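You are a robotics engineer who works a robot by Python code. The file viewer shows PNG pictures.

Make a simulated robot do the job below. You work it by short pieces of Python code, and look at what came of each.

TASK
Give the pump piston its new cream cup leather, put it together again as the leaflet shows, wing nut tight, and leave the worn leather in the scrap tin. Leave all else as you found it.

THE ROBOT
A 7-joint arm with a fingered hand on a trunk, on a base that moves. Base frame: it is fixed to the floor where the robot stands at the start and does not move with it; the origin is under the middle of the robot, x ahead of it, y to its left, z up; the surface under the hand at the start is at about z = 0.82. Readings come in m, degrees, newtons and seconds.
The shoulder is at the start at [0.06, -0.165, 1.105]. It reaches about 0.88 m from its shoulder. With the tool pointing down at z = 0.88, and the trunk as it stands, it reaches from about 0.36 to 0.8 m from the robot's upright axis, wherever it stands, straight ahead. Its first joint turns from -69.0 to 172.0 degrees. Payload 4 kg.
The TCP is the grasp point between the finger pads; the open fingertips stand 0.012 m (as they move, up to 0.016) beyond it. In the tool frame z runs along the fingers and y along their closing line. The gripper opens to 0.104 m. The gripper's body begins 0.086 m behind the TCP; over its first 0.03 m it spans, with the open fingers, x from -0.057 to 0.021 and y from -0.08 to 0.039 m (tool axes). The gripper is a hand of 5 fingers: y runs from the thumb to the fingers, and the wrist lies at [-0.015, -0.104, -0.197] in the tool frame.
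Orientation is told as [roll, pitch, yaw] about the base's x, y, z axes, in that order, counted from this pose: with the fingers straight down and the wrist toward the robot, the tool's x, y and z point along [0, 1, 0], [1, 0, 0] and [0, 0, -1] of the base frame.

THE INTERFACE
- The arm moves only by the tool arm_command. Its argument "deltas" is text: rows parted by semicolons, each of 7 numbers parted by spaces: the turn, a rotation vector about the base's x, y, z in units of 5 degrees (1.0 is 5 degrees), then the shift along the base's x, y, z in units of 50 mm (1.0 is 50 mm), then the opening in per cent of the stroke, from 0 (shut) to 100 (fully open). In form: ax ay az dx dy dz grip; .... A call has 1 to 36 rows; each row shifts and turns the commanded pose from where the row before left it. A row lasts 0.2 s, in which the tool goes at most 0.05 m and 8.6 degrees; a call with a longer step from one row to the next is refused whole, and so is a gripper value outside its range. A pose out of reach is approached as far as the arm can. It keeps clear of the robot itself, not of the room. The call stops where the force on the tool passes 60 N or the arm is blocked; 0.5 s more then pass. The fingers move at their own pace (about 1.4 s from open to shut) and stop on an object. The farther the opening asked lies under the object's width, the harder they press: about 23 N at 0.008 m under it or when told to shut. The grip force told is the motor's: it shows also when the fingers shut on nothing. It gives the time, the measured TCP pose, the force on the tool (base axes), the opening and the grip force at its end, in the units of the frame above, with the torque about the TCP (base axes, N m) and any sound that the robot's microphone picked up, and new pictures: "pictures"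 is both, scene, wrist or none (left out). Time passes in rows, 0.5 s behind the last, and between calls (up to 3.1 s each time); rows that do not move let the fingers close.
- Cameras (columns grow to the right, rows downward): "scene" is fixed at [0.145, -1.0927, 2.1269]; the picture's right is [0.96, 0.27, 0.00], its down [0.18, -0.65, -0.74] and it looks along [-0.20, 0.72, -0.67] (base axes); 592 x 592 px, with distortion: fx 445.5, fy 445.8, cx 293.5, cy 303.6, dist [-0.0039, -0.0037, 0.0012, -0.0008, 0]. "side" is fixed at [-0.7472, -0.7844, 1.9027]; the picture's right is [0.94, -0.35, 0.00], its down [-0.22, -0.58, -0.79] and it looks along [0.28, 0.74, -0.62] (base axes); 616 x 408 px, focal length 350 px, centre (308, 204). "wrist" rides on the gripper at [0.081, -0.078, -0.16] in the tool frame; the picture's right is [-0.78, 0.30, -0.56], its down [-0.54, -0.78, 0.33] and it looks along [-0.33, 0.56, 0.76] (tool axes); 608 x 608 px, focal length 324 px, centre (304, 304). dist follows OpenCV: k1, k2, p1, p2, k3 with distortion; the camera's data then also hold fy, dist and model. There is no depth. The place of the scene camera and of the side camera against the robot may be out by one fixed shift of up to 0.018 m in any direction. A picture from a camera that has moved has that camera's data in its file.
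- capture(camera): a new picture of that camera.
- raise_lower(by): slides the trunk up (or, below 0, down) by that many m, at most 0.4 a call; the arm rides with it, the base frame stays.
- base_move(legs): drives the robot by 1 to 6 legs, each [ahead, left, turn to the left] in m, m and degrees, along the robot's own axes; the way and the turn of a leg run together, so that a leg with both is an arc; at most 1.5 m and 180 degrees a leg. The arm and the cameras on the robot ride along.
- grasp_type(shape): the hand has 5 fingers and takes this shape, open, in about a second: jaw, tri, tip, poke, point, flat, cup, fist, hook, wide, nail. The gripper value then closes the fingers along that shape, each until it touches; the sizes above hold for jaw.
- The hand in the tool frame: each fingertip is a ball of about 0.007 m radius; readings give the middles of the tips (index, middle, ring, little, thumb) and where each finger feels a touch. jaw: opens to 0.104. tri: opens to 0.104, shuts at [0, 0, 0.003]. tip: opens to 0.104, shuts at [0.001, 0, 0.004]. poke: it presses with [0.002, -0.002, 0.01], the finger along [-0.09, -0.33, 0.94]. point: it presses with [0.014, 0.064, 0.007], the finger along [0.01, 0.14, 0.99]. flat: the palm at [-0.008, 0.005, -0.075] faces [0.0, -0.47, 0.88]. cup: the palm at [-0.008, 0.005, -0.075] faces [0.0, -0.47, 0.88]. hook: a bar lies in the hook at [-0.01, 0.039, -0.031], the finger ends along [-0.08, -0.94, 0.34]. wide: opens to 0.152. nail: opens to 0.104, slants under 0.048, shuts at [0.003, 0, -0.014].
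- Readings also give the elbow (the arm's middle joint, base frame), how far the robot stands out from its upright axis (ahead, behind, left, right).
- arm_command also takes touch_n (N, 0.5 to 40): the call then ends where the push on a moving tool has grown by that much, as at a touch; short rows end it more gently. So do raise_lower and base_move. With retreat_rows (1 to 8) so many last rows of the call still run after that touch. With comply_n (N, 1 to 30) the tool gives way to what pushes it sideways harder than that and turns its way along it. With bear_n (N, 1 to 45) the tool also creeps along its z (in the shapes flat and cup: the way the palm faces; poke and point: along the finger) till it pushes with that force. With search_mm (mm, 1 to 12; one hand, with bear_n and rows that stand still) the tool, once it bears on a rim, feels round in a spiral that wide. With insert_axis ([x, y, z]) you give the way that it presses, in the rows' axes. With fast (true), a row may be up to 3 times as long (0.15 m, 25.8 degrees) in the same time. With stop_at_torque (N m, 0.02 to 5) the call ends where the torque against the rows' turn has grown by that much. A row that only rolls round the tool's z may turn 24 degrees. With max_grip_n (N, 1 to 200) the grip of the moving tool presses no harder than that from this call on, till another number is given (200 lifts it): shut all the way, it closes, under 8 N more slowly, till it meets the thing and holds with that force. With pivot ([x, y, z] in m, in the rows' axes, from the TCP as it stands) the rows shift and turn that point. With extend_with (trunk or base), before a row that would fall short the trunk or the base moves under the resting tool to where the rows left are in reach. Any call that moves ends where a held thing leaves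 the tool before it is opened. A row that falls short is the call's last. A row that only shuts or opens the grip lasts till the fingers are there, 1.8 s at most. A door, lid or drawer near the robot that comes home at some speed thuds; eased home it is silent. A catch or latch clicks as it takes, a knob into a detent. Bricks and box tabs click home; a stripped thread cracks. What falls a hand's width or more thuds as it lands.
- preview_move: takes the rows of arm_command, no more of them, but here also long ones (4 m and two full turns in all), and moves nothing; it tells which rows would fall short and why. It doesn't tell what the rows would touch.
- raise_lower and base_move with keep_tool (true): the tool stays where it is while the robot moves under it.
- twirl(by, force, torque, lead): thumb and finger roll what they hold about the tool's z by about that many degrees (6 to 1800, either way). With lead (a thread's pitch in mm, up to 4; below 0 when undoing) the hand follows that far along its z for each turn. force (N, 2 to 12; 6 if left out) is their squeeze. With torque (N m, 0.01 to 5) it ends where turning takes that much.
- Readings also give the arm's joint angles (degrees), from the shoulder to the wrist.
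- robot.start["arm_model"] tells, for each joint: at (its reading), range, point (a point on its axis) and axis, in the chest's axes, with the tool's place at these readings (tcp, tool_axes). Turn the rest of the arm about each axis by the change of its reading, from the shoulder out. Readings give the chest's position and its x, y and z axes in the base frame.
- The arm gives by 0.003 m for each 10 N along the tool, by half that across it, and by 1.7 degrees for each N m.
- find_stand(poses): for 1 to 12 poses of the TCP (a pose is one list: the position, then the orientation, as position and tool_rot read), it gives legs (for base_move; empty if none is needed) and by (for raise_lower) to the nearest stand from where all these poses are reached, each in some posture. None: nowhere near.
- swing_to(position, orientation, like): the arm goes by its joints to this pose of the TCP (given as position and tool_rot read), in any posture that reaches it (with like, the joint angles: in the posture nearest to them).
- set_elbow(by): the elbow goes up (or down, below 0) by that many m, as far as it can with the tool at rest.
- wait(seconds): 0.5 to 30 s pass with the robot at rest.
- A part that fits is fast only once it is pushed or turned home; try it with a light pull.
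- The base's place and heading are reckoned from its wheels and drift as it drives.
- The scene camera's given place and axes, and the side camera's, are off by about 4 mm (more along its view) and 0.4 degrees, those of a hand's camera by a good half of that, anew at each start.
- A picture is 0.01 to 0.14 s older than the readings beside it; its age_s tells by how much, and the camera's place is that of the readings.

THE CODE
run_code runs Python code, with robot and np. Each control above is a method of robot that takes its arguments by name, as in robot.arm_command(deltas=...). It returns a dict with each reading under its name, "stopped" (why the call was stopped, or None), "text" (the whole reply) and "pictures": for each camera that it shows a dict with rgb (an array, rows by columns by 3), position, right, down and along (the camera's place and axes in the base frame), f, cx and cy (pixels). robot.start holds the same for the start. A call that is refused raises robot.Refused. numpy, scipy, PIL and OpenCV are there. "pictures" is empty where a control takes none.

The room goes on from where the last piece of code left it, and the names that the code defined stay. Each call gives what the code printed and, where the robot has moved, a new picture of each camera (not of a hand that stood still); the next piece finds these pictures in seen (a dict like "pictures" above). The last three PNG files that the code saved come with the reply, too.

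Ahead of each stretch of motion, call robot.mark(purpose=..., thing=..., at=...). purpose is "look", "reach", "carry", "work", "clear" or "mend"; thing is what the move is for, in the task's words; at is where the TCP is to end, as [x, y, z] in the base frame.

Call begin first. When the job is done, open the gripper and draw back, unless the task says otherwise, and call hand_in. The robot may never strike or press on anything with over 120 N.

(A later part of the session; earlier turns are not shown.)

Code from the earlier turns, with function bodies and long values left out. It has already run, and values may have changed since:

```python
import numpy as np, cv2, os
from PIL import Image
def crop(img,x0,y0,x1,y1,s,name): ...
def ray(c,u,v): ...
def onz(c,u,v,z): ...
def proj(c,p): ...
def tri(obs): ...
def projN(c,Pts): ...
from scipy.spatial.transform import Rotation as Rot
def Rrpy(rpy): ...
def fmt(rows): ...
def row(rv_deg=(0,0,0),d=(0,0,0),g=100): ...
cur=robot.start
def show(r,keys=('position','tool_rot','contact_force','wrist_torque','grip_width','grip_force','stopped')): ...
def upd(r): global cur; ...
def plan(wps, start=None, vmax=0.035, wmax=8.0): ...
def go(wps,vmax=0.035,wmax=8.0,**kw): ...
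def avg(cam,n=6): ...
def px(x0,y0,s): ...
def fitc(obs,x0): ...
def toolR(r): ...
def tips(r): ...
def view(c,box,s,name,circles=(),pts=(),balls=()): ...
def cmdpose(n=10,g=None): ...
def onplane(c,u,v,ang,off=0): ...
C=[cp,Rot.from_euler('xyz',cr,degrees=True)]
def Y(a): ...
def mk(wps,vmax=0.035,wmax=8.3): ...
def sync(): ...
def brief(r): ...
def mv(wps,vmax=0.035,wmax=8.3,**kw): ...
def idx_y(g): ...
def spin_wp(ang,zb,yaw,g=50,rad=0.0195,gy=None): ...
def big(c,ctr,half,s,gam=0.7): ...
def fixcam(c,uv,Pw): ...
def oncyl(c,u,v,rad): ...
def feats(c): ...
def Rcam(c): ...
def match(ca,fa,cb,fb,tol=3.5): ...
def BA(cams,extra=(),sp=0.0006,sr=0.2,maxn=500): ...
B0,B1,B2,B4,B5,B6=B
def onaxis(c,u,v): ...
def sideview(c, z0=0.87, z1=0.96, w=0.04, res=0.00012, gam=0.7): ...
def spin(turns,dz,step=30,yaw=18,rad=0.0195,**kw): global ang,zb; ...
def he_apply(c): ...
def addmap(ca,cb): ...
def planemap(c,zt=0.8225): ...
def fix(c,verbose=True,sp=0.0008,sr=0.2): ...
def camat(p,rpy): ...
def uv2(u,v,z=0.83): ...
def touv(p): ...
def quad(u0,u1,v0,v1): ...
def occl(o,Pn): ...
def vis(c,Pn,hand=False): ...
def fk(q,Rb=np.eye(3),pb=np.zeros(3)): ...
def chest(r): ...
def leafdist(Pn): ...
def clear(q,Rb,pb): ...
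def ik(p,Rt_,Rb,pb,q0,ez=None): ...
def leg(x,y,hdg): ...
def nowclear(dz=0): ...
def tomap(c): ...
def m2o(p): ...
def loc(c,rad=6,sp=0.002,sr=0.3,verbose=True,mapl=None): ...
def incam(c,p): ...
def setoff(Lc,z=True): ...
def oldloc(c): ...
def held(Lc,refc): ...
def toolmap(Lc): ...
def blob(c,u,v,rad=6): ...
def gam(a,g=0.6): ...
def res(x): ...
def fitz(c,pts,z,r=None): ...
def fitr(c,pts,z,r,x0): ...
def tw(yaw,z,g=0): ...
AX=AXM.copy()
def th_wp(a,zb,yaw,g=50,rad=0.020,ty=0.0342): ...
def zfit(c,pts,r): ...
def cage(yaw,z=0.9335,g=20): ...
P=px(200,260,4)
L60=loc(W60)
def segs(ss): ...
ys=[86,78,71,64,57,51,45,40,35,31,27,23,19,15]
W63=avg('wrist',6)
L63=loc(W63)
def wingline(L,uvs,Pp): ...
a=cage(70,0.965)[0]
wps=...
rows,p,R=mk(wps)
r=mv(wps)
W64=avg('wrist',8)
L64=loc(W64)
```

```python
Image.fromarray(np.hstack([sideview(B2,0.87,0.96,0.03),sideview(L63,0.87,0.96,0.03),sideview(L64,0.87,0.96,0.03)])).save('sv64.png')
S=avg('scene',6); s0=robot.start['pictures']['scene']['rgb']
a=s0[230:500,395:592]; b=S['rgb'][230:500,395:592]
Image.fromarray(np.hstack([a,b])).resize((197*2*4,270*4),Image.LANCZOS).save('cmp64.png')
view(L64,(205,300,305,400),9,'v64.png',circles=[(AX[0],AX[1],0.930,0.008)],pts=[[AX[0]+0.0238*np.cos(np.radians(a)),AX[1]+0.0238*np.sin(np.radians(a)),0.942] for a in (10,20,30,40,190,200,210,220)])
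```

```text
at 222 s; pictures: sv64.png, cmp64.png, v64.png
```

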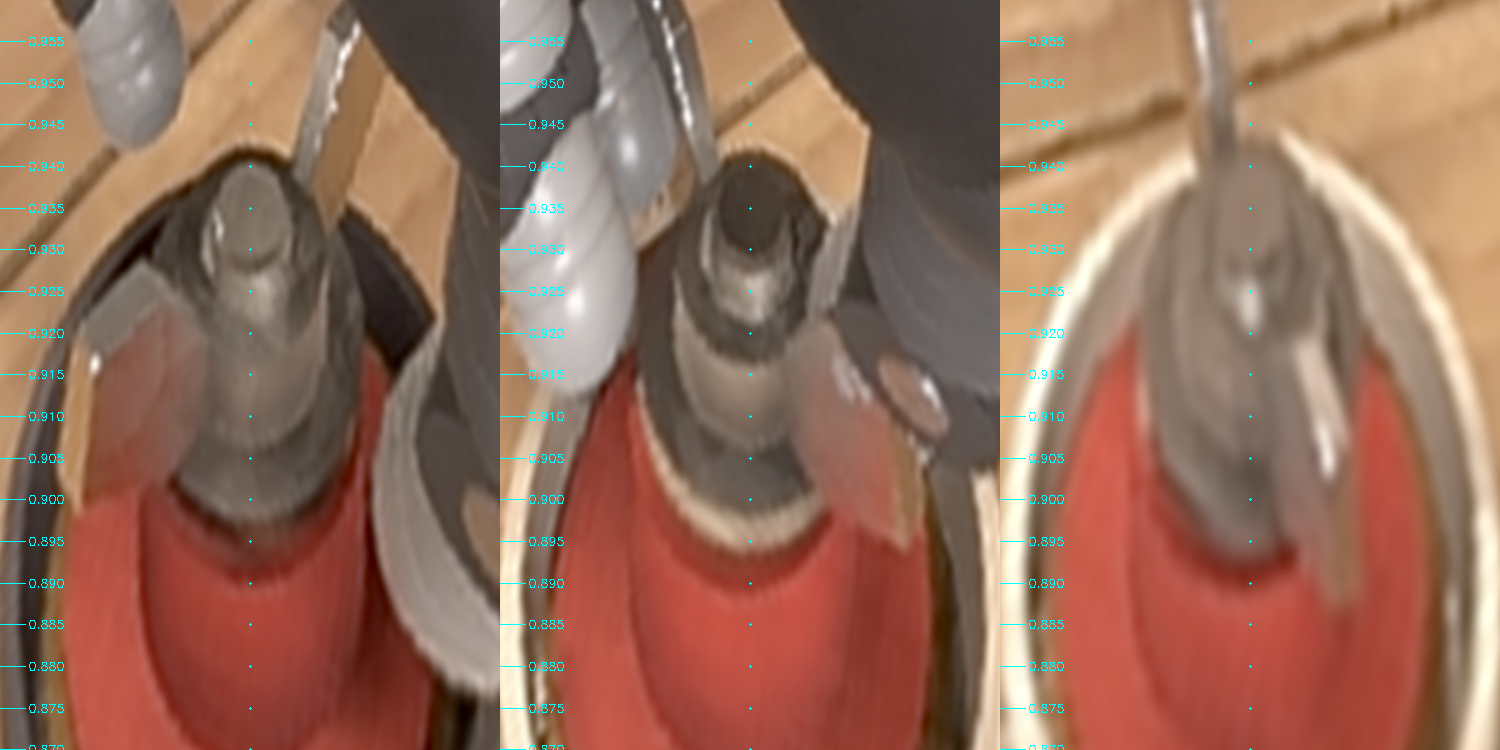

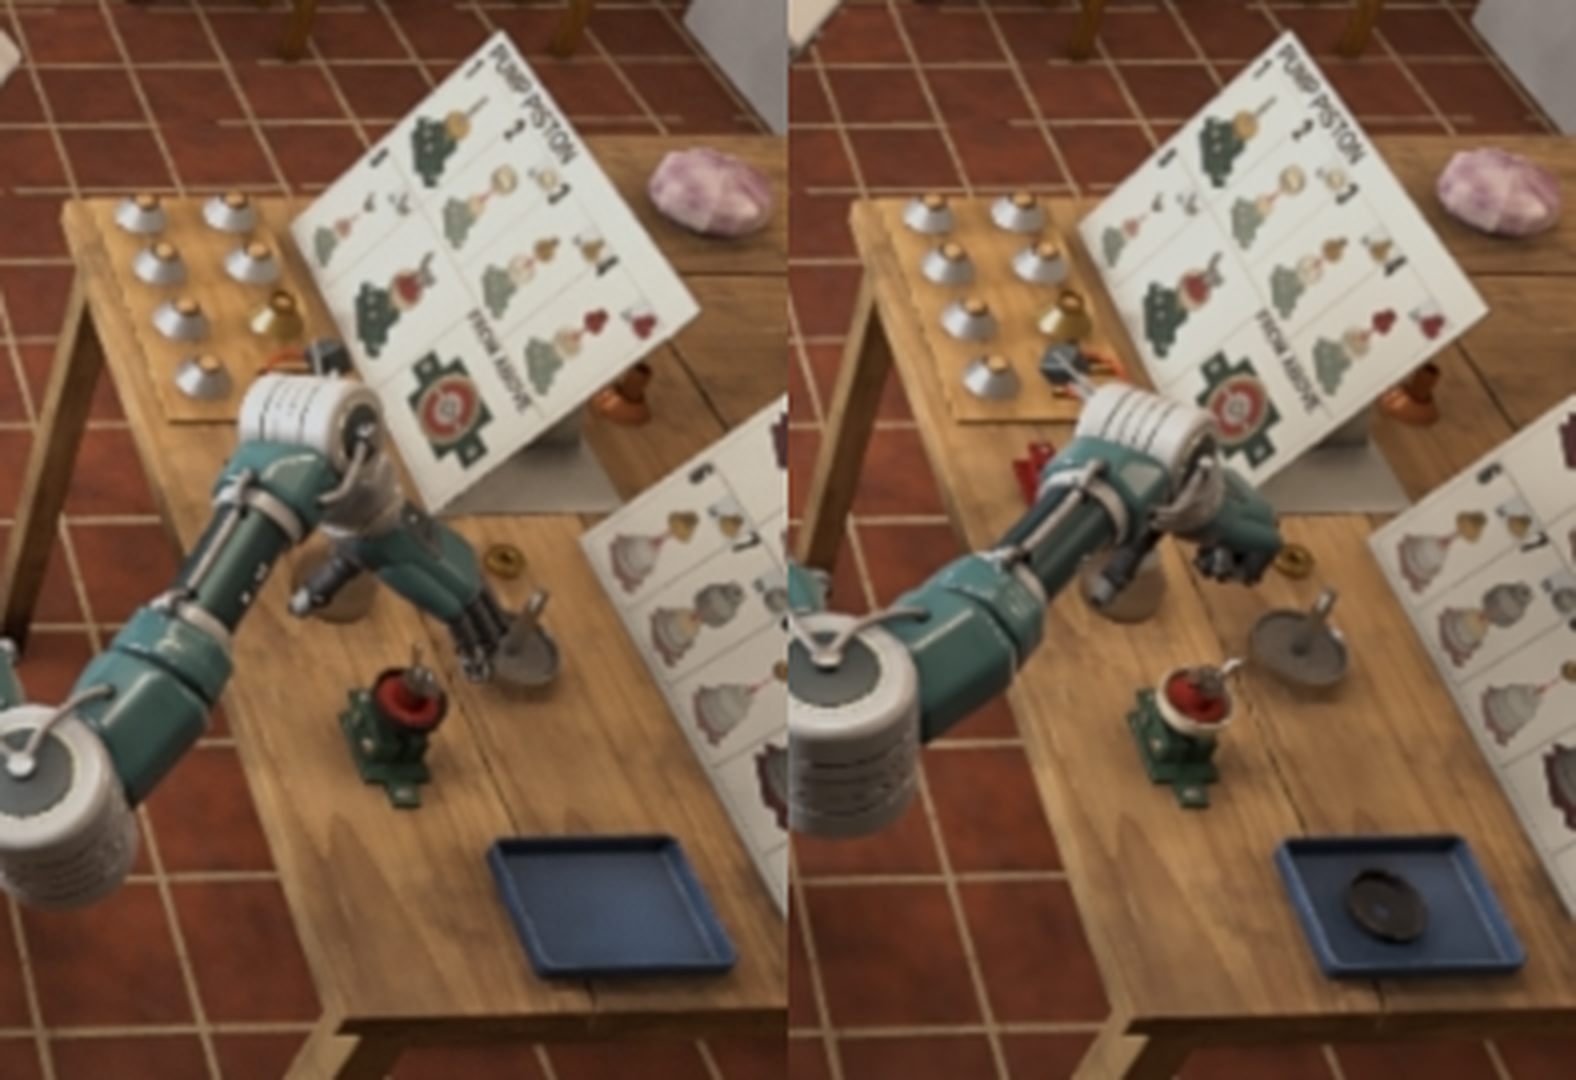

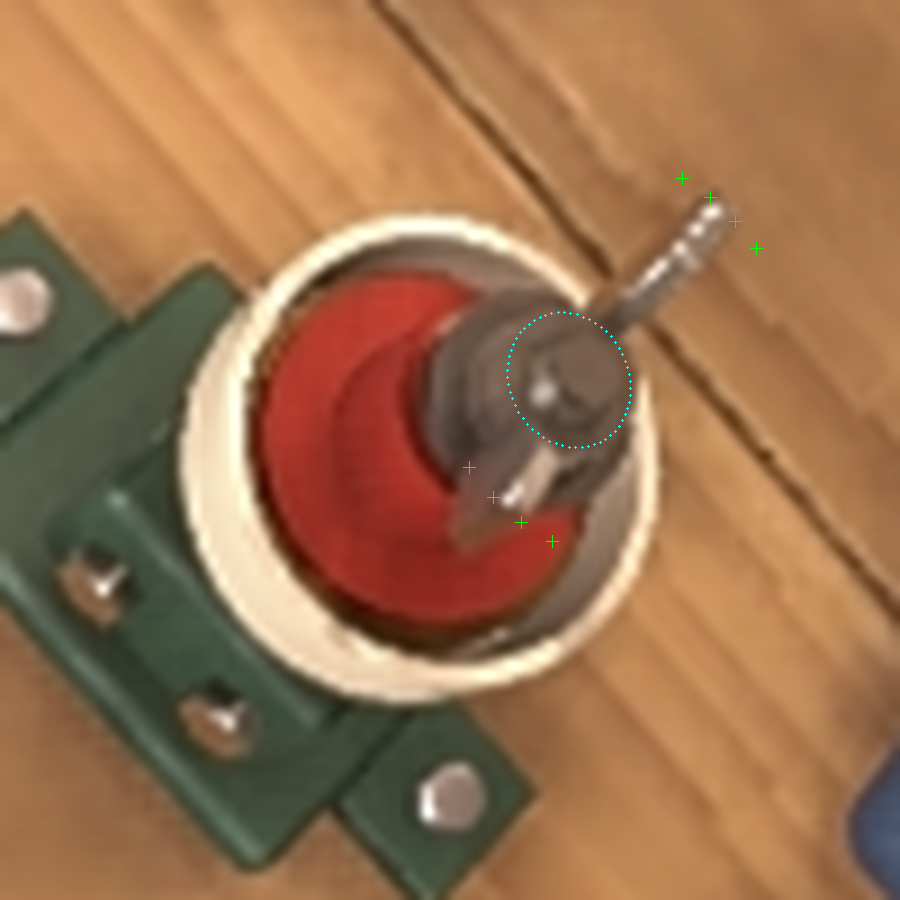

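Request:
hand_in()

```text
Handed in.
```

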